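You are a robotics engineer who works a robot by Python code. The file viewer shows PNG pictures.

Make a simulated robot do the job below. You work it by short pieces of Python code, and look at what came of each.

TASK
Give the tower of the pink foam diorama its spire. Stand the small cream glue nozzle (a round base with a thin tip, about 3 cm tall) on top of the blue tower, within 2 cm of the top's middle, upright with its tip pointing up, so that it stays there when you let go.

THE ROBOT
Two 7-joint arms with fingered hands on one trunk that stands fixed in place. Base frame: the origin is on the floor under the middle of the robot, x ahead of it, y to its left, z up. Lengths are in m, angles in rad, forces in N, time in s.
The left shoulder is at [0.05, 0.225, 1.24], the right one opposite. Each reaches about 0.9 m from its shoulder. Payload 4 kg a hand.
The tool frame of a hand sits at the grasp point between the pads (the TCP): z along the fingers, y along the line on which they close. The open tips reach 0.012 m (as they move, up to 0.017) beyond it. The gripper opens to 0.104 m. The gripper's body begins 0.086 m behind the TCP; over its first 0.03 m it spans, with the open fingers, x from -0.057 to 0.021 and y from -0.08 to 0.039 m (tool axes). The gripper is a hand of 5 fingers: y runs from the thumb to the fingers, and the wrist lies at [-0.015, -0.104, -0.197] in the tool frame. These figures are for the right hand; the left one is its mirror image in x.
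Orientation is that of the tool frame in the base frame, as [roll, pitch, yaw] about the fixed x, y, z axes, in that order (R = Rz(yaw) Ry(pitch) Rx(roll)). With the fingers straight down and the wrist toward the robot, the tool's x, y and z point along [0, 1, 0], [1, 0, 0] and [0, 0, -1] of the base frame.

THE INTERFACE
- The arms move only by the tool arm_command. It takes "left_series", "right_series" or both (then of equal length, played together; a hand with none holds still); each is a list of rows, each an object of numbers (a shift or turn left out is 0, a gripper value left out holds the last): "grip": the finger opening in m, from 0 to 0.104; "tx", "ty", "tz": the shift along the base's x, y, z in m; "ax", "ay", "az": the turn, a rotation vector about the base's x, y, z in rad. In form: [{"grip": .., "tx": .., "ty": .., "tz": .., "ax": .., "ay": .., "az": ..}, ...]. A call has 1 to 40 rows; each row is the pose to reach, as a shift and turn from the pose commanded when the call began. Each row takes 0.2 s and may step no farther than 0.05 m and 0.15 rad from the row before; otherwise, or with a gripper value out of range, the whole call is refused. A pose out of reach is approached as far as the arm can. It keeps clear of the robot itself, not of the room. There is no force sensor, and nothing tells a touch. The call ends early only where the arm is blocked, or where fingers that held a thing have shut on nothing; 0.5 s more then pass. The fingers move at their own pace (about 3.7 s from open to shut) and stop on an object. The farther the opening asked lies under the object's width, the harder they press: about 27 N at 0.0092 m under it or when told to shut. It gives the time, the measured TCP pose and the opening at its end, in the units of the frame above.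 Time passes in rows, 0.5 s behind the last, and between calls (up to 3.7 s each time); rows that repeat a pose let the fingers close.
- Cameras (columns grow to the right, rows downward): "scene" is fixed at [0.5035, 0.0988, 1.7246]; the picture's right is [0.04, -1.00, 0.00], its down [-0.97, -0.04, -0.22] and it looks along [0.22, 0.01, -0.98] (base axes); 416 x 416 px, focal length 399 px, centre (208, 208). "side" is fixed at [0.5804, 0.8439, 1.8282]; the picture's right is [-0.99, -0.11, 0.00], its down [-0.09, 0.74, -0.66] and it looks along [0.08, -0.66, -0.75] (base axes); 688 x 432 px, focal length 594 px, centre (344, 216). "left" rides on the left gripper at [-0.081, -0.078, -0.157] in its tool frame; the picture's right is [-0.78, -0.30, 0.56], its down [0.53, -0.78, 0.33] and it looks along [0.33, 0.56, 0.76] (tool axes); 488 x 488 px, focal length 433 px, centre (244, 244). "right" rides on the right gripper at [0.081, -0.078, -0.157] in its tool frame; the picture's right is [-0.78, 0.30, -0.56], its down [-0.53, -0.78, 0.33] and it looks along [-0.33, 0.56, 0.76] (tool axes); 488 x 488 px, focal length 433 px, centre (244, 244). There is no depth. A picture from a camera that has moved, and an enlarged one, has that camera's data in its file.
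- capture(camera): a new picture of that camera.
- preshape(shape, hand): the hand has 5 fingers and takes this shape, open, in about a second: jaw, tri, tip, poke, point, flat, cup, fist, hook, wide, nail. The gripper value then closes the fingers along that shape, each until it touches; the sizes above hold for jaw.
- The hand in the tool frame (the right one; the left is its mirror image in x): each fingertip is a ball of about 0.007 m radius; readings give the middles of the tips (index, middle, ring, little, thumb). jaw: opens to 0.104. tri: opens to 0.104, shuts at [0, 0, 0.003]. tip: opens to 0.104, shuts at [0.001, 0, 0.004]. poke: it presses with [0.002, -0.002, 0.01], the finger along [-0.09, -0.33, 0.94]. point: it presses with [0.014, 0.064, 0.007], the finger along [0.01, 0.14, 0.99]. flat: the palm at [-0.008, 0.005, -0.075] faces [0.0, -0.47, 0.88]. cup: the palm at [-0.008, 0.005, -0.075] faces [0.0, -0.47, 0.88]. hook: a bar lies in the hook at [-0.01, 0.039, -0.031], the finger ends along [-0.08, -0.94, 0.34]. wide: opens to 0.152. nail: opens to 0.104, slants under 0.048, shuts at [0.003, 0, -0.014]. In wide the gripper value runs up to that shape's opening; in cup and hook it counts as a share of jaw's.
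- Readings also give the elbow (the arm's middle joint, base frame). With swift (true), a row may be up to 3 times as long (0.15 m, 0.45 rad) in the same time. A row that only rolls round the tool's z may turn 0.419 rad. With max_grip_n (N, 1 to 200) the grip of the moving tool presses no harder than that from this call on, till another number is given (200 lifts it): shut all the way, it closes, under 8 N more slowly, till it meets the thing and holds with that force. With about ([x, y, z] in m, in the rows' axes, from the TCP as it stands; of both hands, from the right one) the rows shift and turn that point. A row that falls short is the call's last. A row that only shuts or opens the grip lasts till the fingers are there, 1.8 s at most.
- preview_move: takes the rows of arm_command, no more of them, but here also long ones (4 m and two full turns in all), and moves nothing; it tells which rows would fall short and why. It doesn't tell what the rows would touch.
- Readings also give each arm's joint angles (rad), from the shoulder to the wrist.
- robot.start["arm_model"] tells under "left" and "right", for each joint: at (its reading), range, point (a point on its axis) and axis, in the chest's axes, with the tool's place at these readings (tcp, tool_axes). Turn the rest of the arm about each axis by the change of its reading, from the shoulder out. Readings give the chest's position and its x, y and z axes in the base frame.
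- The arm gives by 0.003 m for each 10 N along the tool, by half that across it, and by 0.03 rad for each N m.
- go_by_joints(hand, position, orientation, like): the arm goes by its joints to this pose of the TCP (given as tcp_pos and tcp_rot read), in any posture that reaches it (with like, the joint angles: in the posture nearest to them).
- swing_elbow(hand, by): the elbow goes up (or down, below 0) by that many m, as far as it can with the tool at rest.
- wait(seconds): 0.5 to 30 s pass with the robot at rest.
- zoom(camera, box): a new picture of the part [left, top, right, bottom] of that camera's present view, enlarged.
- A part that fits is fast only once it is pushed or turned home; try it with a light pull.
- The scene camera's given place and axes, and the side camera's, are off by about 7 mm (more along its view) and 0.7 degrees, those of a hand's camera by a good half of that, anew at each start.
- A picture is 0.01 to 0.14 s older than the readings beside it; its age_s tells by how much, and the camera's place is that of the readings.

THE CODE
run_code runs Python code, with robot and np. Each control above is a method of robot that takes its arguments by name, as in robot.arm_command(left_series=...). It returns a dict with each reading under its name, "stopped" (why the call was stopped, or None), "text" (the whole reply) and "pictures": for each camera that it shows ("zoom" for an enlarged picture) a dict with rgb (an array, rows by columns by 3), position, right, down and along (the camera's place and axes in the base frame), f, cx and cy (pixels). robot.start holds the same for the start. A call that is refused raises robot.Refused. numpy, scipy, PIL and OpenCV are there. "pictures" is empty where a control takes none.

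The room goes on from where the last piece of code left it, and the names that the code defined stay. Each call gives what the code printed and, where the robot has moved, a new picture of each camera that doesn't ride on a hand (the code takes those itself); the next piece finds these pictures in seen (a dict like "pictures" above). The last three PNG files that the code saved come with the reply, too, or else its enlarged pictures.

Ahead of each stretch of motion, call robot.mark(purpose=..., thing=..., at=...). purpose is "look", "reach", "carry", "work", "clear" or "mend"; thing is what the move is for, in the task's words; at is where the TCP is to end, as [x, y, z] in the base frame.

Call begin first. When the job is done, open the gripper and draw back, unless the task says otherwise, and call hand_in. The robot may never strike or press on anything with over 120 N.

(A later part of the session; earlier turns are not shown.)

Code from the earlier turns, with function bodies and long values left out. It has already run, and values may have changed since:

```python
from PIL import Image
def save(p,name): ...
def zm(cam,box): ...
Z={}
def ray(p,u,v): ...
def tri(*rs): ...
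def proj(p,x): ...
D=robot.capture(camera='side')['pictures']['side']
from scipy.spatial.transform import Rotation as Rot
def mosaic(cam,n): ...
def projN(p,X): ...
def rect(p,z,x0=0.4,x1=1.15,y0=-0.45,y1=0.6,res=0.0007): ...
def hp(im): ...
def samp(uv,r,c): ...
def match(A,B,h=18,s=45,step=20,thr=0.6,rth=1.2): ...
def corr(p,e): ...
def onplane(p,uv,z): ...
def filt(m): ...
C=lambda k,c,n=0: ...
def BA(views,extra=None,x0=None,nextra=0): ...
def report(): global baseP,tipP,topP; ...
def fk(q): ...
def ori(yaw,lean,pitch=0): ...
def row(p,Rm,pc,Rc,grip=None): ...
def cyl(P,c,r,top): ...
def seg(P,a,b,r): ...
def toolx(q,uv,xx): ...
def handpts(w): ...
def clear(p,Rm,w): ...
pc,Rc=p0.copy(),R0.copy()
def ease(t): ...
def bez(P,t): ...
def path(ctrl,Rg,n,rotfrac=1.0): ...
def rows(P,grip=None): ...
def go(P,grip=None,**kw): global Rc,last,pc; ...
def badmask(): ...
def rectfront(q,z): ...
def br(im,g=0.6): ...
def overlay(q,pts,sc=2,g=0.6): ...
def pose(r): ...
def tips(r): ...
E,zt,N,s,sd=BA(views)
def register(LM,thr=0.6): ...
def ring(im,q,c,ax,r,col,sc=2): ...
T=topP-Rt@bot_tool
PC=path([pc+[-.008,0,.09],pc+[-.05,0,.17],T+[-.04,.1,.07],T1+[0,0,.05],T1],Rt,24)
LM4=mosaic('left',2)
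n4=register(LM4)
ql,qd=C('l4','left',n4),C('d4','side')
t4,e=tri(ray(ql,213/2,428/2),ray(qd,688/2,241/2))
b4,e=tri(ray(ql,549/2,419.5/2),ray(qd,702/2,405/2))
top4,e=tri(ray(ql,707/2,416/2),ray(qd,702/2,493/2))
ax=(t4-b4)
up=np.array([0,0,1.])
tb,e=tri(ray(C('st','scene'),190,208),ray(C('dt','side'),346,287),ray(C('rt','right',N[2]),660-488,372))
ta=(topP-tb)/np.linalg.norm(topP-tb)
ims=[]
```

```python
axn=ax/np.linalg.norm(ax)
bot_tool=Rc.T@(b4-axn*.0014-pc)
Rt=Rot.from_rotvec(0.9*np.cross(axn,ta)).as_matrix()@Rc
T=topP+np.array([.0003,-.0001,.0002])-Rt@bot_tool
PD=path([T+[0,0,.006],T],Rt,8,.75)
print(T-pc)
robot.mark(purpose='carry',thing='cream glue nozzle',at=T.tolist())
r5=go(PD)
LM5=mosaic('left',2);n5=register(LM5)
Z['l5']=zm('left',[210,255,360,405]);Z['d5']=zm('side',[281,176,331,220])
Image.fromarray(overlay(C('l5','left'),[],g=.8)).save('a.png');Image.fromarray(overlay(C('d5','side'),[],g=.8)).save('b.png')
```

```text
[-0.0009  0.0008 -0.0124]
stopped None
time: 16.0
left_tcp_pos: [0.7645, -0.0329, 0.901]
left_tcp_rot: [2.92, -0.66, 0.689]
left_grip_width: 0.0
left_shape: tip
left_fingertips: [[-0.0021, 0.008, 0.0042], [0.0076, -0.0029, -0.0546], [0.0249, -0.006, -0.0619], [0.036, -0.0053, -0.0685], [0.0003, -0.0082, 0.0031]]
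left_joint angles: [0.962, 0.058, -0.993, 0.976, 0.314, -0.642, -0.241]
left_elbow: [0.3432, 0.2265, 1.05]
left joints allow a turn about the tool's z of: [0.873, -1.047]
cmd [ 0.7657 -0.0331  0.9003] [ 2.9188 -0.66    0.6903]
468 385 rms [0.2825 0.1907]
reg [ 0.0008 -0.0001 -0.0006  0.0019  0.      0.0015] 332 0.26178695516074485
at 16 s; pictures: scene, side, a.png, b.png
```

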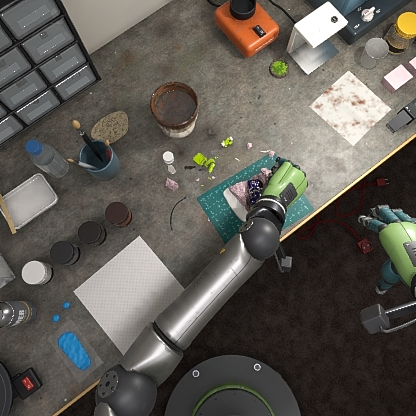

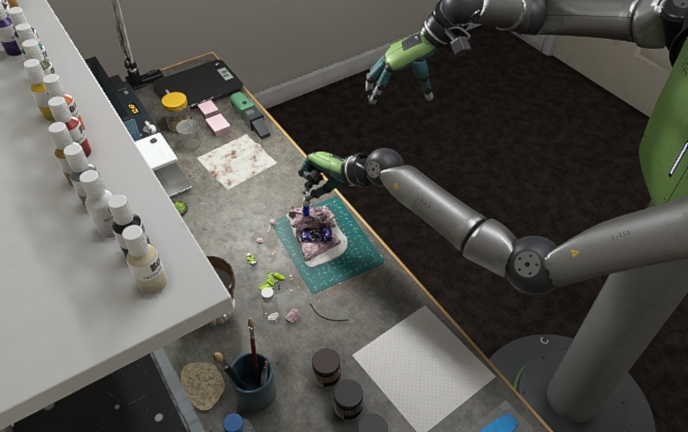

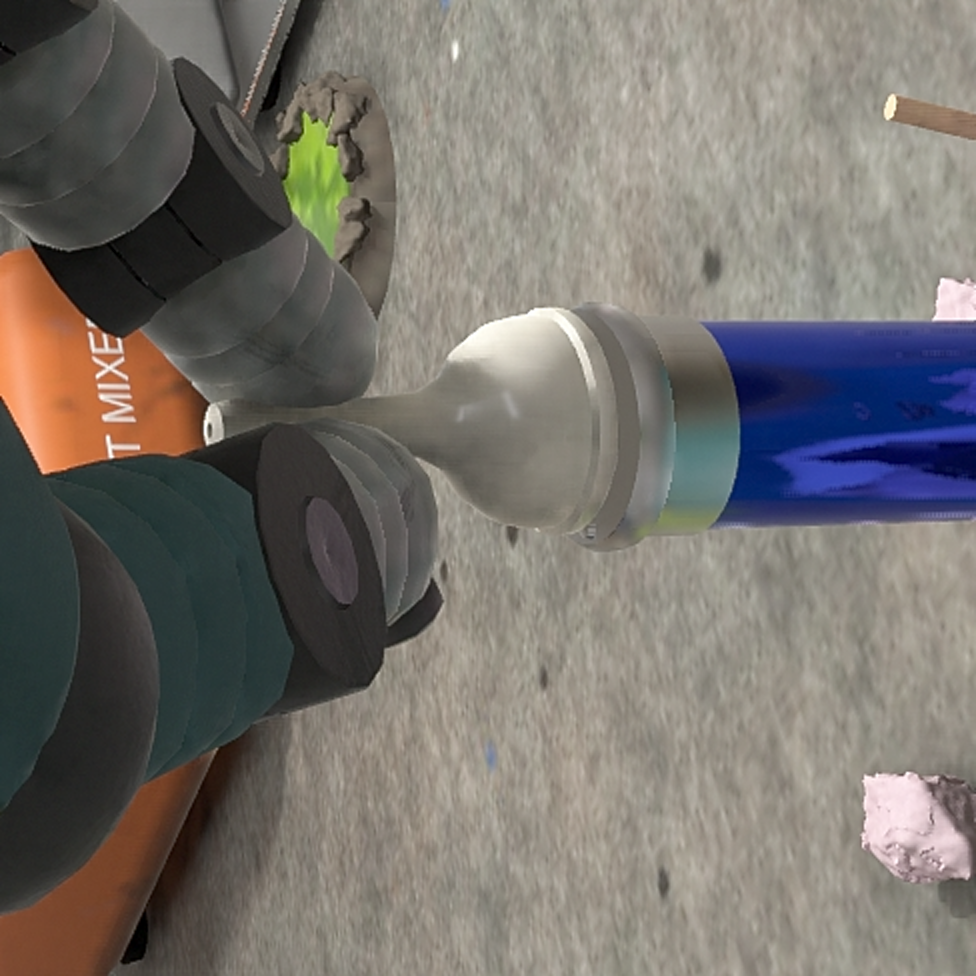

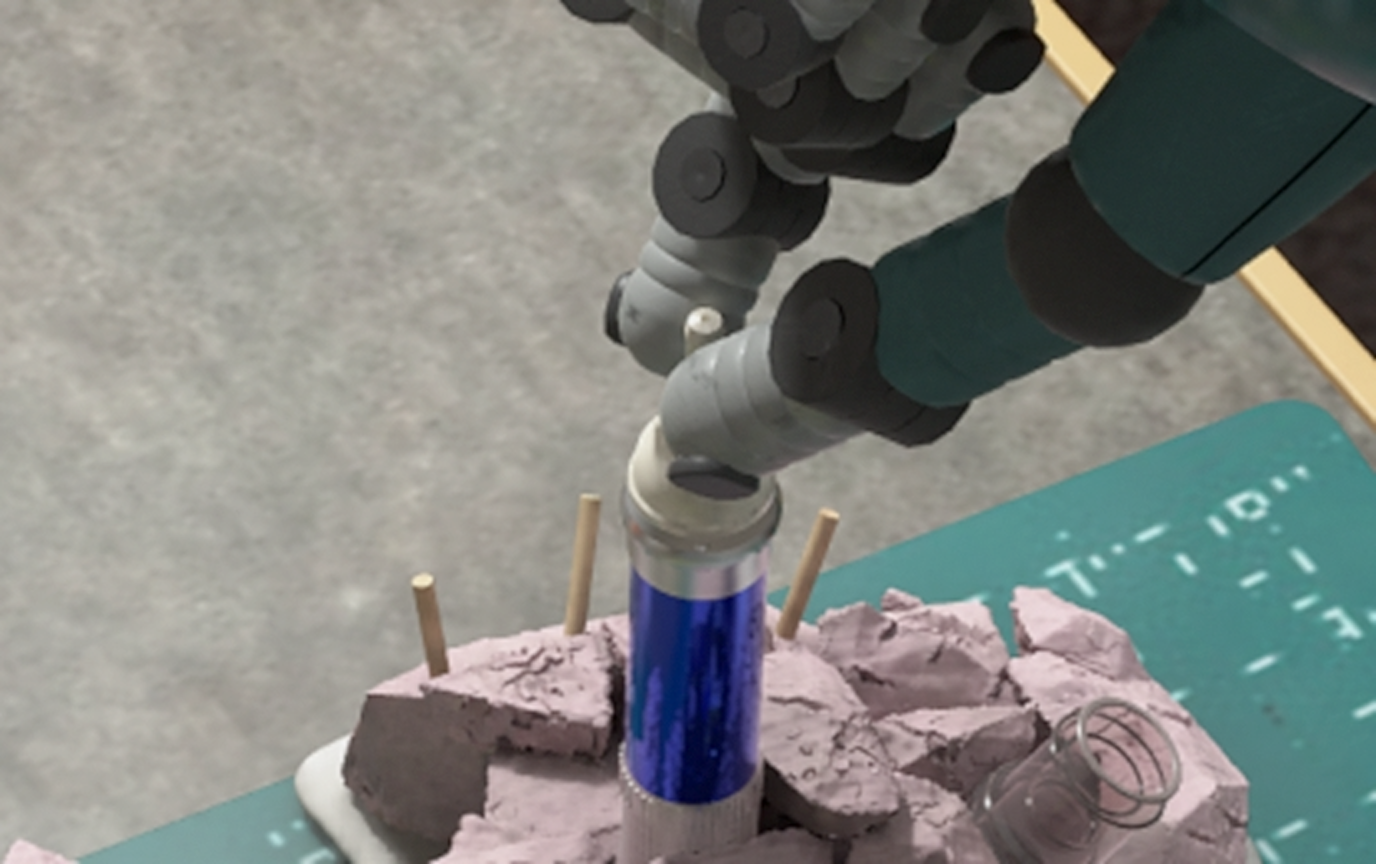

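```python
ql,qd=C('l5','left',n5),C('d5','side')
t5,e=tri(ray(ql,213/2,428/2),ray(qd,704/2,320/2));print(t5,np.array(e))
b5,e=tri(ray(ql,549/2,419.5/2),ray(qd,701/2,480/2));print(b5,np.array(e))
a5=(t5-b5)/np.linalg.norm(t5-b5);print(np.degrees(a5),np.linalg.norm(t5-b5),'bottom-top',b5-a5*.0014-topP)
```

```text
[ 0.7654 -0.0325  0.9033] [0.0001 0.0001]
[ 0.7673 -0.0332  0.8768] [0.0002 0.0002]
[-4.1234  1.6225 57.1242] 0.026552018933312032 bottom-top [ 0.0001 -0.0004  0.0005]
at 16 s; pictures: none, as the robot has not moved
```

```python
T2=pc+np.array([0,.0001,-.0004])
robot.mark(purpose='clear',thing='cream glue nozzle',at=T2.tolist())
rs=[row(T2,Rc,pc,Rc),row(T2,Rc,pc,Rc,.026)]
r6=robot.arm_command(left_series=rs);pc=T2.copy();print(r6['stopped'],r6['left_grip_width'],r6['left_fingertips'],r6['time'])
Z['l6']=zm('left',[210,255,360,405]);Z['d6']=zm('side',[281,176,331,220])
Image.fromarray(overlay(C('l6','left'),[],g=.8)).save('a.png');Image.fromarray(overlay(C('d6','side'),[],g=.8)).save('b.png')
```

```text
None 0.0226 [[0.0002, 0.021, 0.005], [0.0083, -0.0043, -0.0467], [0.0255, -0.0069, -0.0557], [0.0377, -0.0074, -0.0631], [0.0007, -0.0209, 0.0032]] 18.1
at 18 s; pictures: scene, side, a.png, b.png
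```

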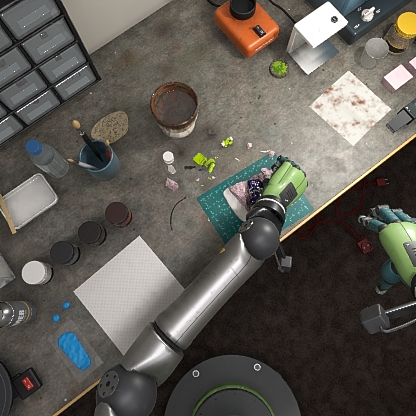

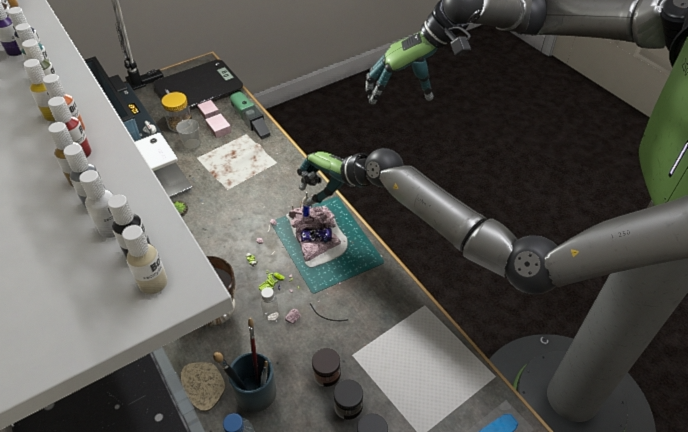

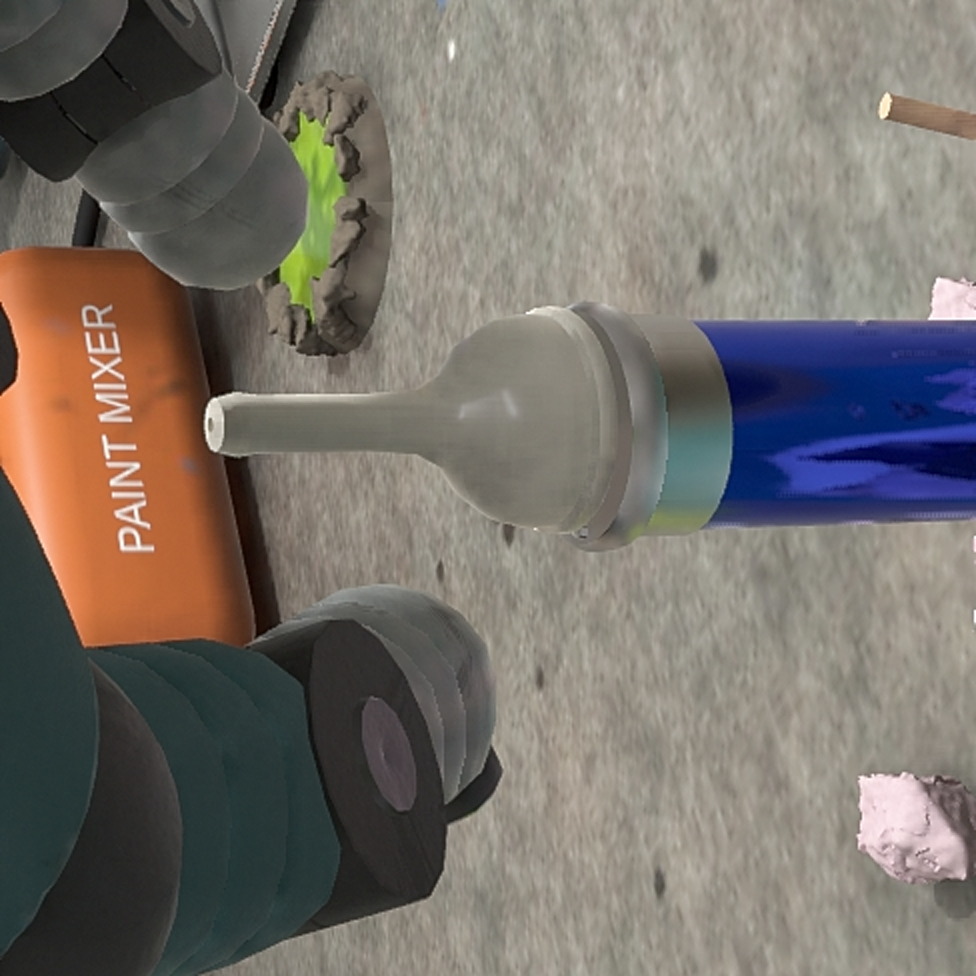

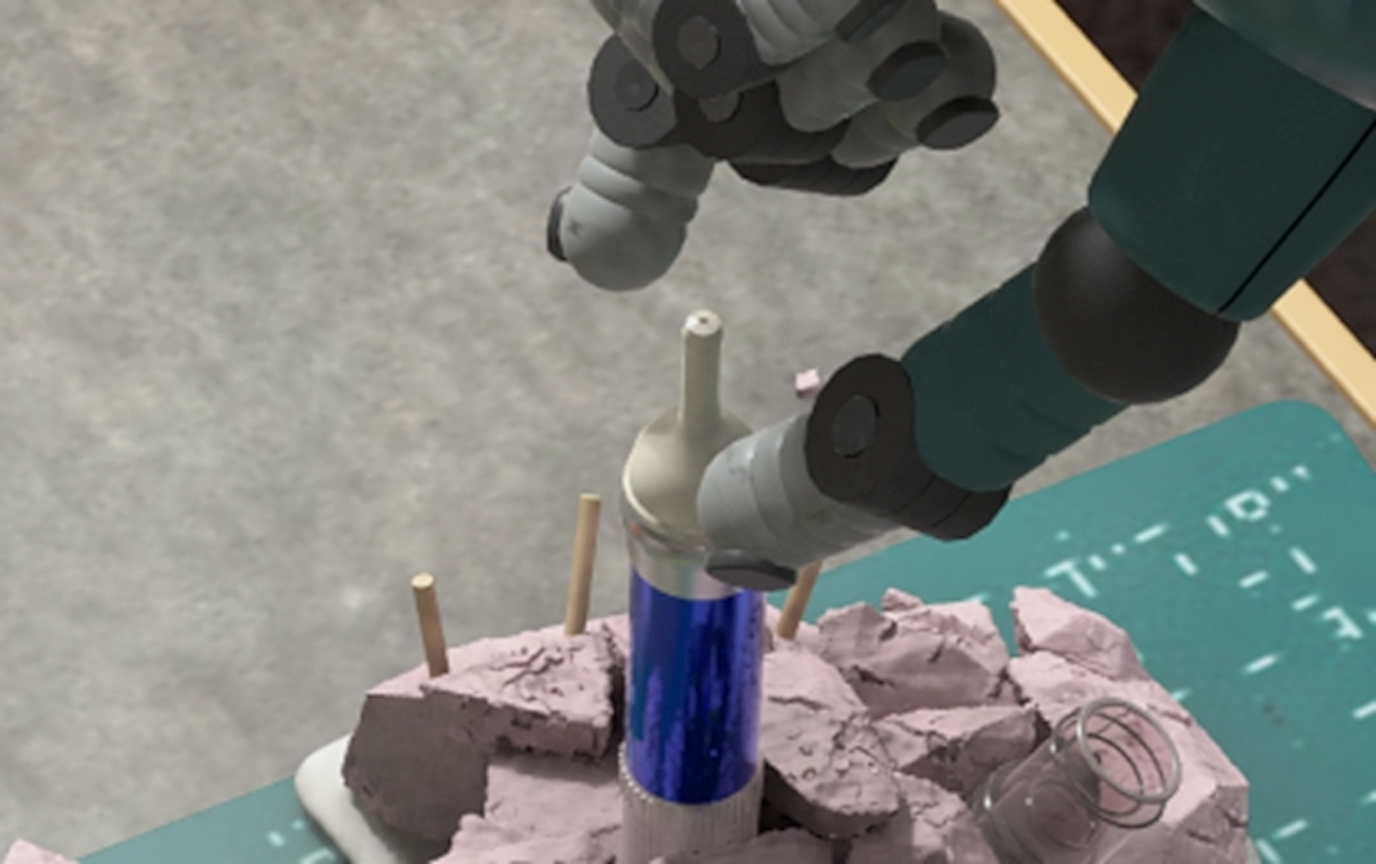

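```python
Hm=np.array([.655,.09,1.03])
PE=path([pc-Rc[:,2]*.05,pc-Rc[:,2]*.09+[0,.015,.02],Hm],ori(-50,30,3),14)
robot.mark(purpose='clear',thing='cream glue nozzle',at=Hm.tolist())
pv=robot.preview_move(left_series=rows(PE,.104))['text'];print(pv);assert pv.startswith('every row')
r7=go(PE,.104)
Z['d7']=zm('side',[281,176,331,220]);Z['s7']=zm('scene',[254,152,294,192]);Z['r7']=zm('right',[88,84,148,144])
Image.fromarray(overlay(C('d7','side'),[],g=.8)).save('a.png')
save(Z['s7'],'b.png');save(Z['r7'],'c.png')
```

```text
every row is in reach
left fingertips at the last pose, as now bent (base frame): [[0.668, 0.076, 1.028], [0.637, 0.085, 1.075], [0.643, 0.094, 1.091], [0.647, 0.099, 1.103], [0.642, 0.108, 1.027]]
stopped None
time: 21.3
left_tcp_pos: [0.6538, 0.0901, 1.029]
left_tcp_rot: [3.081, -0.521, 0.727]
left_grip_width: 0.0984
left_shape: tip
left_fingertips: [[-0.0007, 0.0588, 0.0019], [0.0083, -0.0043, -0.0467], [0.0256, -0.0067, -0.0546], [0.0358, -0.0083, -0.0623], [-0.0004, -0.0604, 0.002]]
left_joint angles: [0.963, 0.426, -0.834, 1.705, 0.555, -1.312, -0.152]
left_elbow: [0.3245, 0.355, 1.0656]
left joints allow a turn about the tool's z of: [2.967, -2.269]
cmd [0.655 0.09  1.03 ] [ 3.0812 -0.5228  0.7283]
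at 21 s; pictures: scene, side, a.png, b.png, c.png
```

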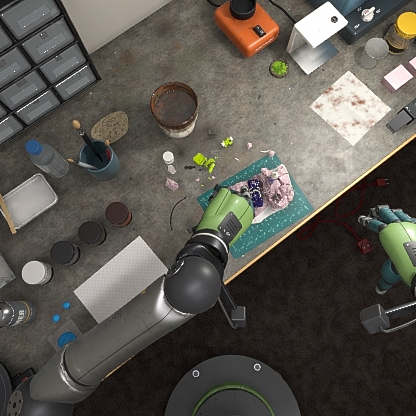

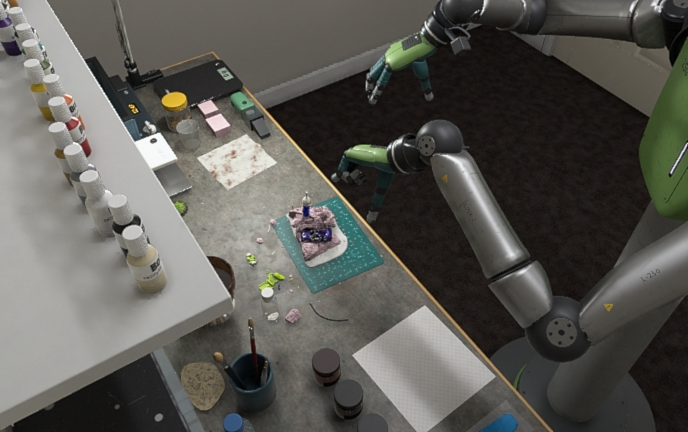

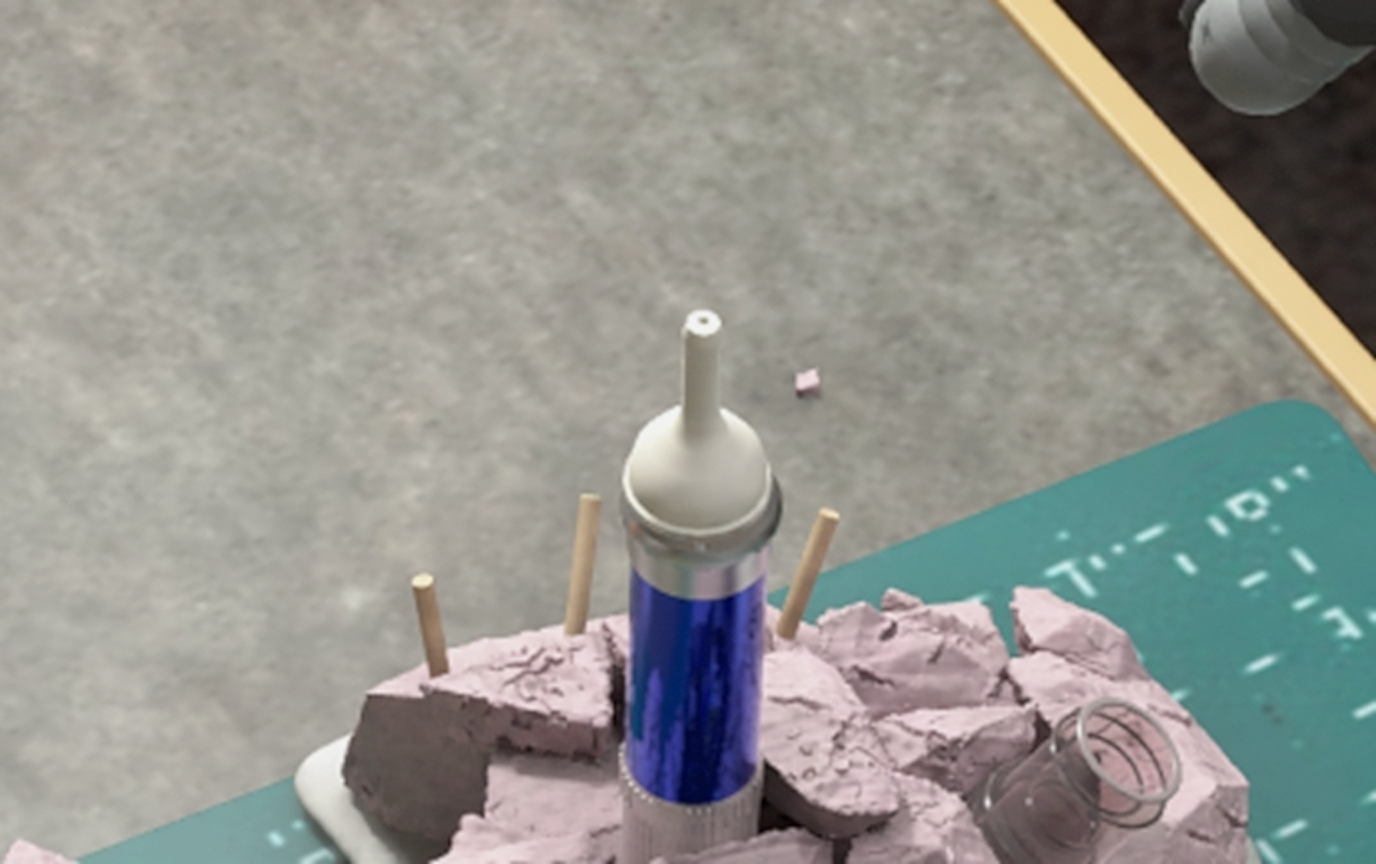

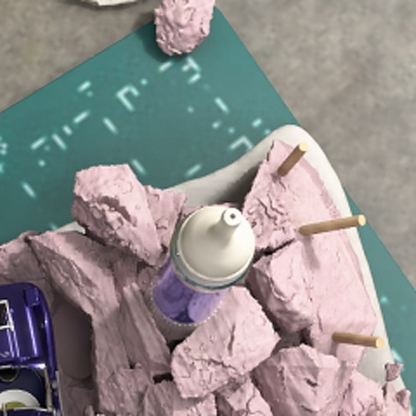

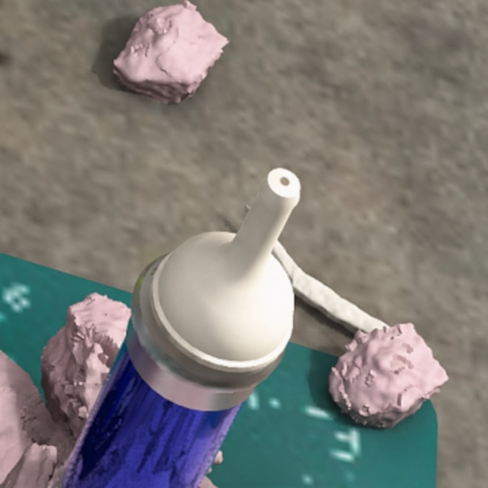

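```python
t7,e=tri(ray(C('s7','scene'),232,216),ray(C('d7','side'),703/2,321/2),ray(C('r7','right',N[2]),284,181))
b7,e2=tri(ray(C('s7','scene'),215.5,243),ray(C('d7','side'),698/2,481/2))
a7=(t7-b7)/np.linalg.norm(t7-b7);print('offset',b7-topP,'tilt',np.degrees(np.arccos(a7[2])),np.array(e+e2))
D2=robot.capture(camera='side')['pictures']['side']
d=np.abs(D2['rgb'].astype(float)*D['rgb'].mean()/D2['rgb'].mean()-D['rgb']).mean(-1)
Image.fromarray(np.clip(d*4,0,255).astype('uint8')).resize((1376,864)).save('a.png')
save(zm('side',[281,176,331,220]),'b.png')
```

```text
offset [ 0.0004 -0.0003  0.0016] tilt 4.617385730340005 [0.0002 0.0001 0.0001 0.0001 0.0001]
at 21 s; pictures: a.png, b.png
```

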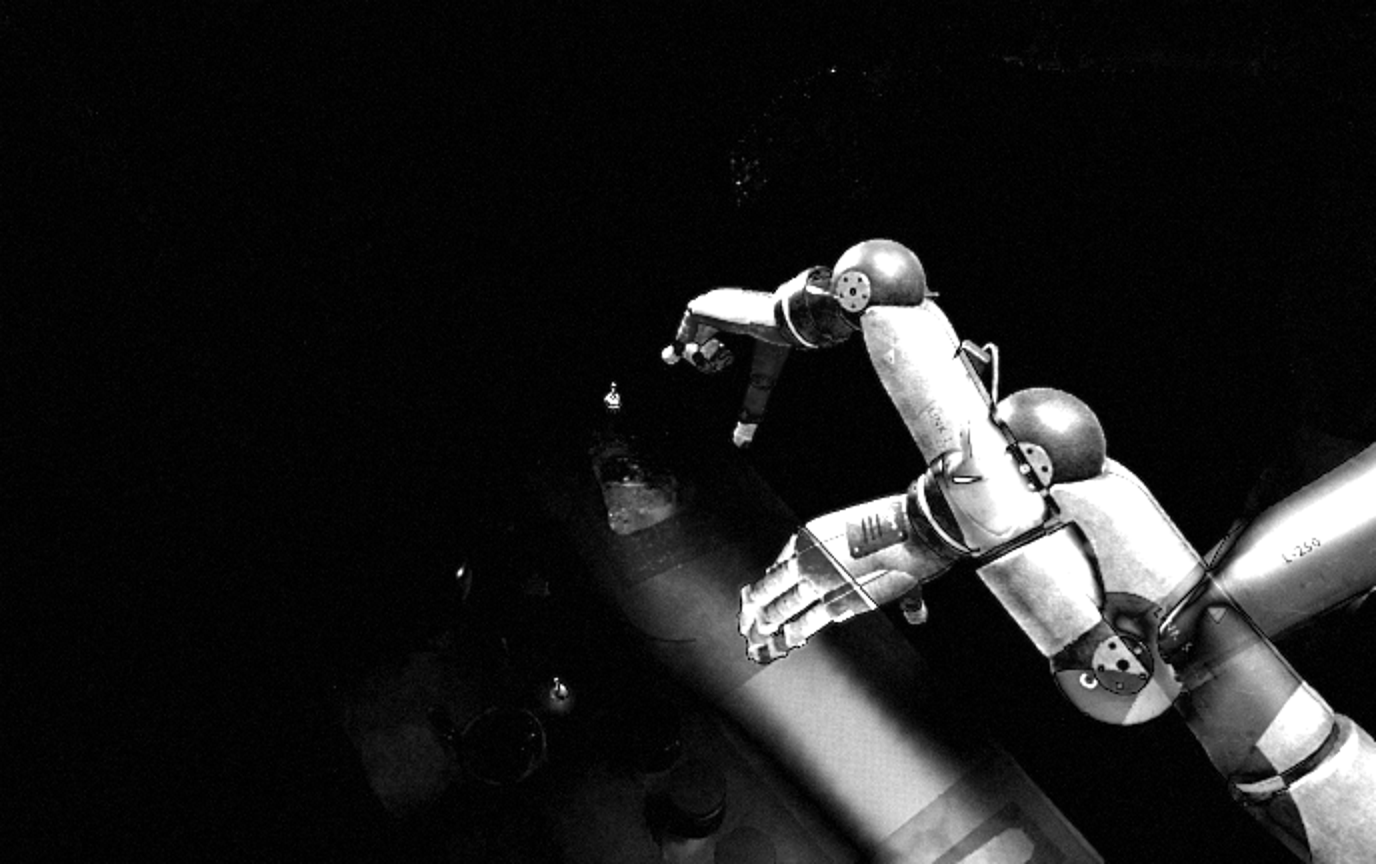

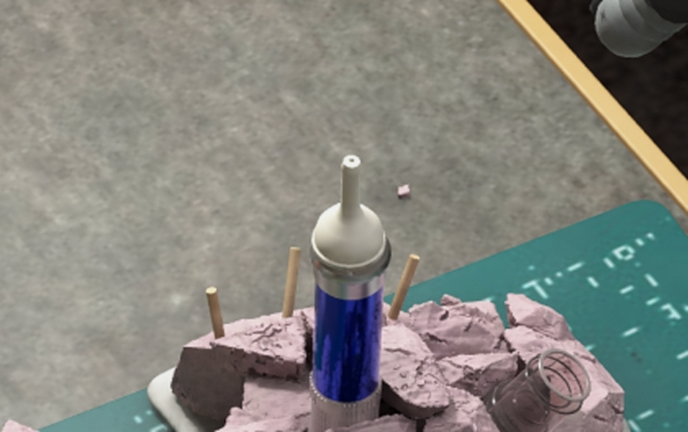

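Request:
hand_in()

```text
Handed in.
```

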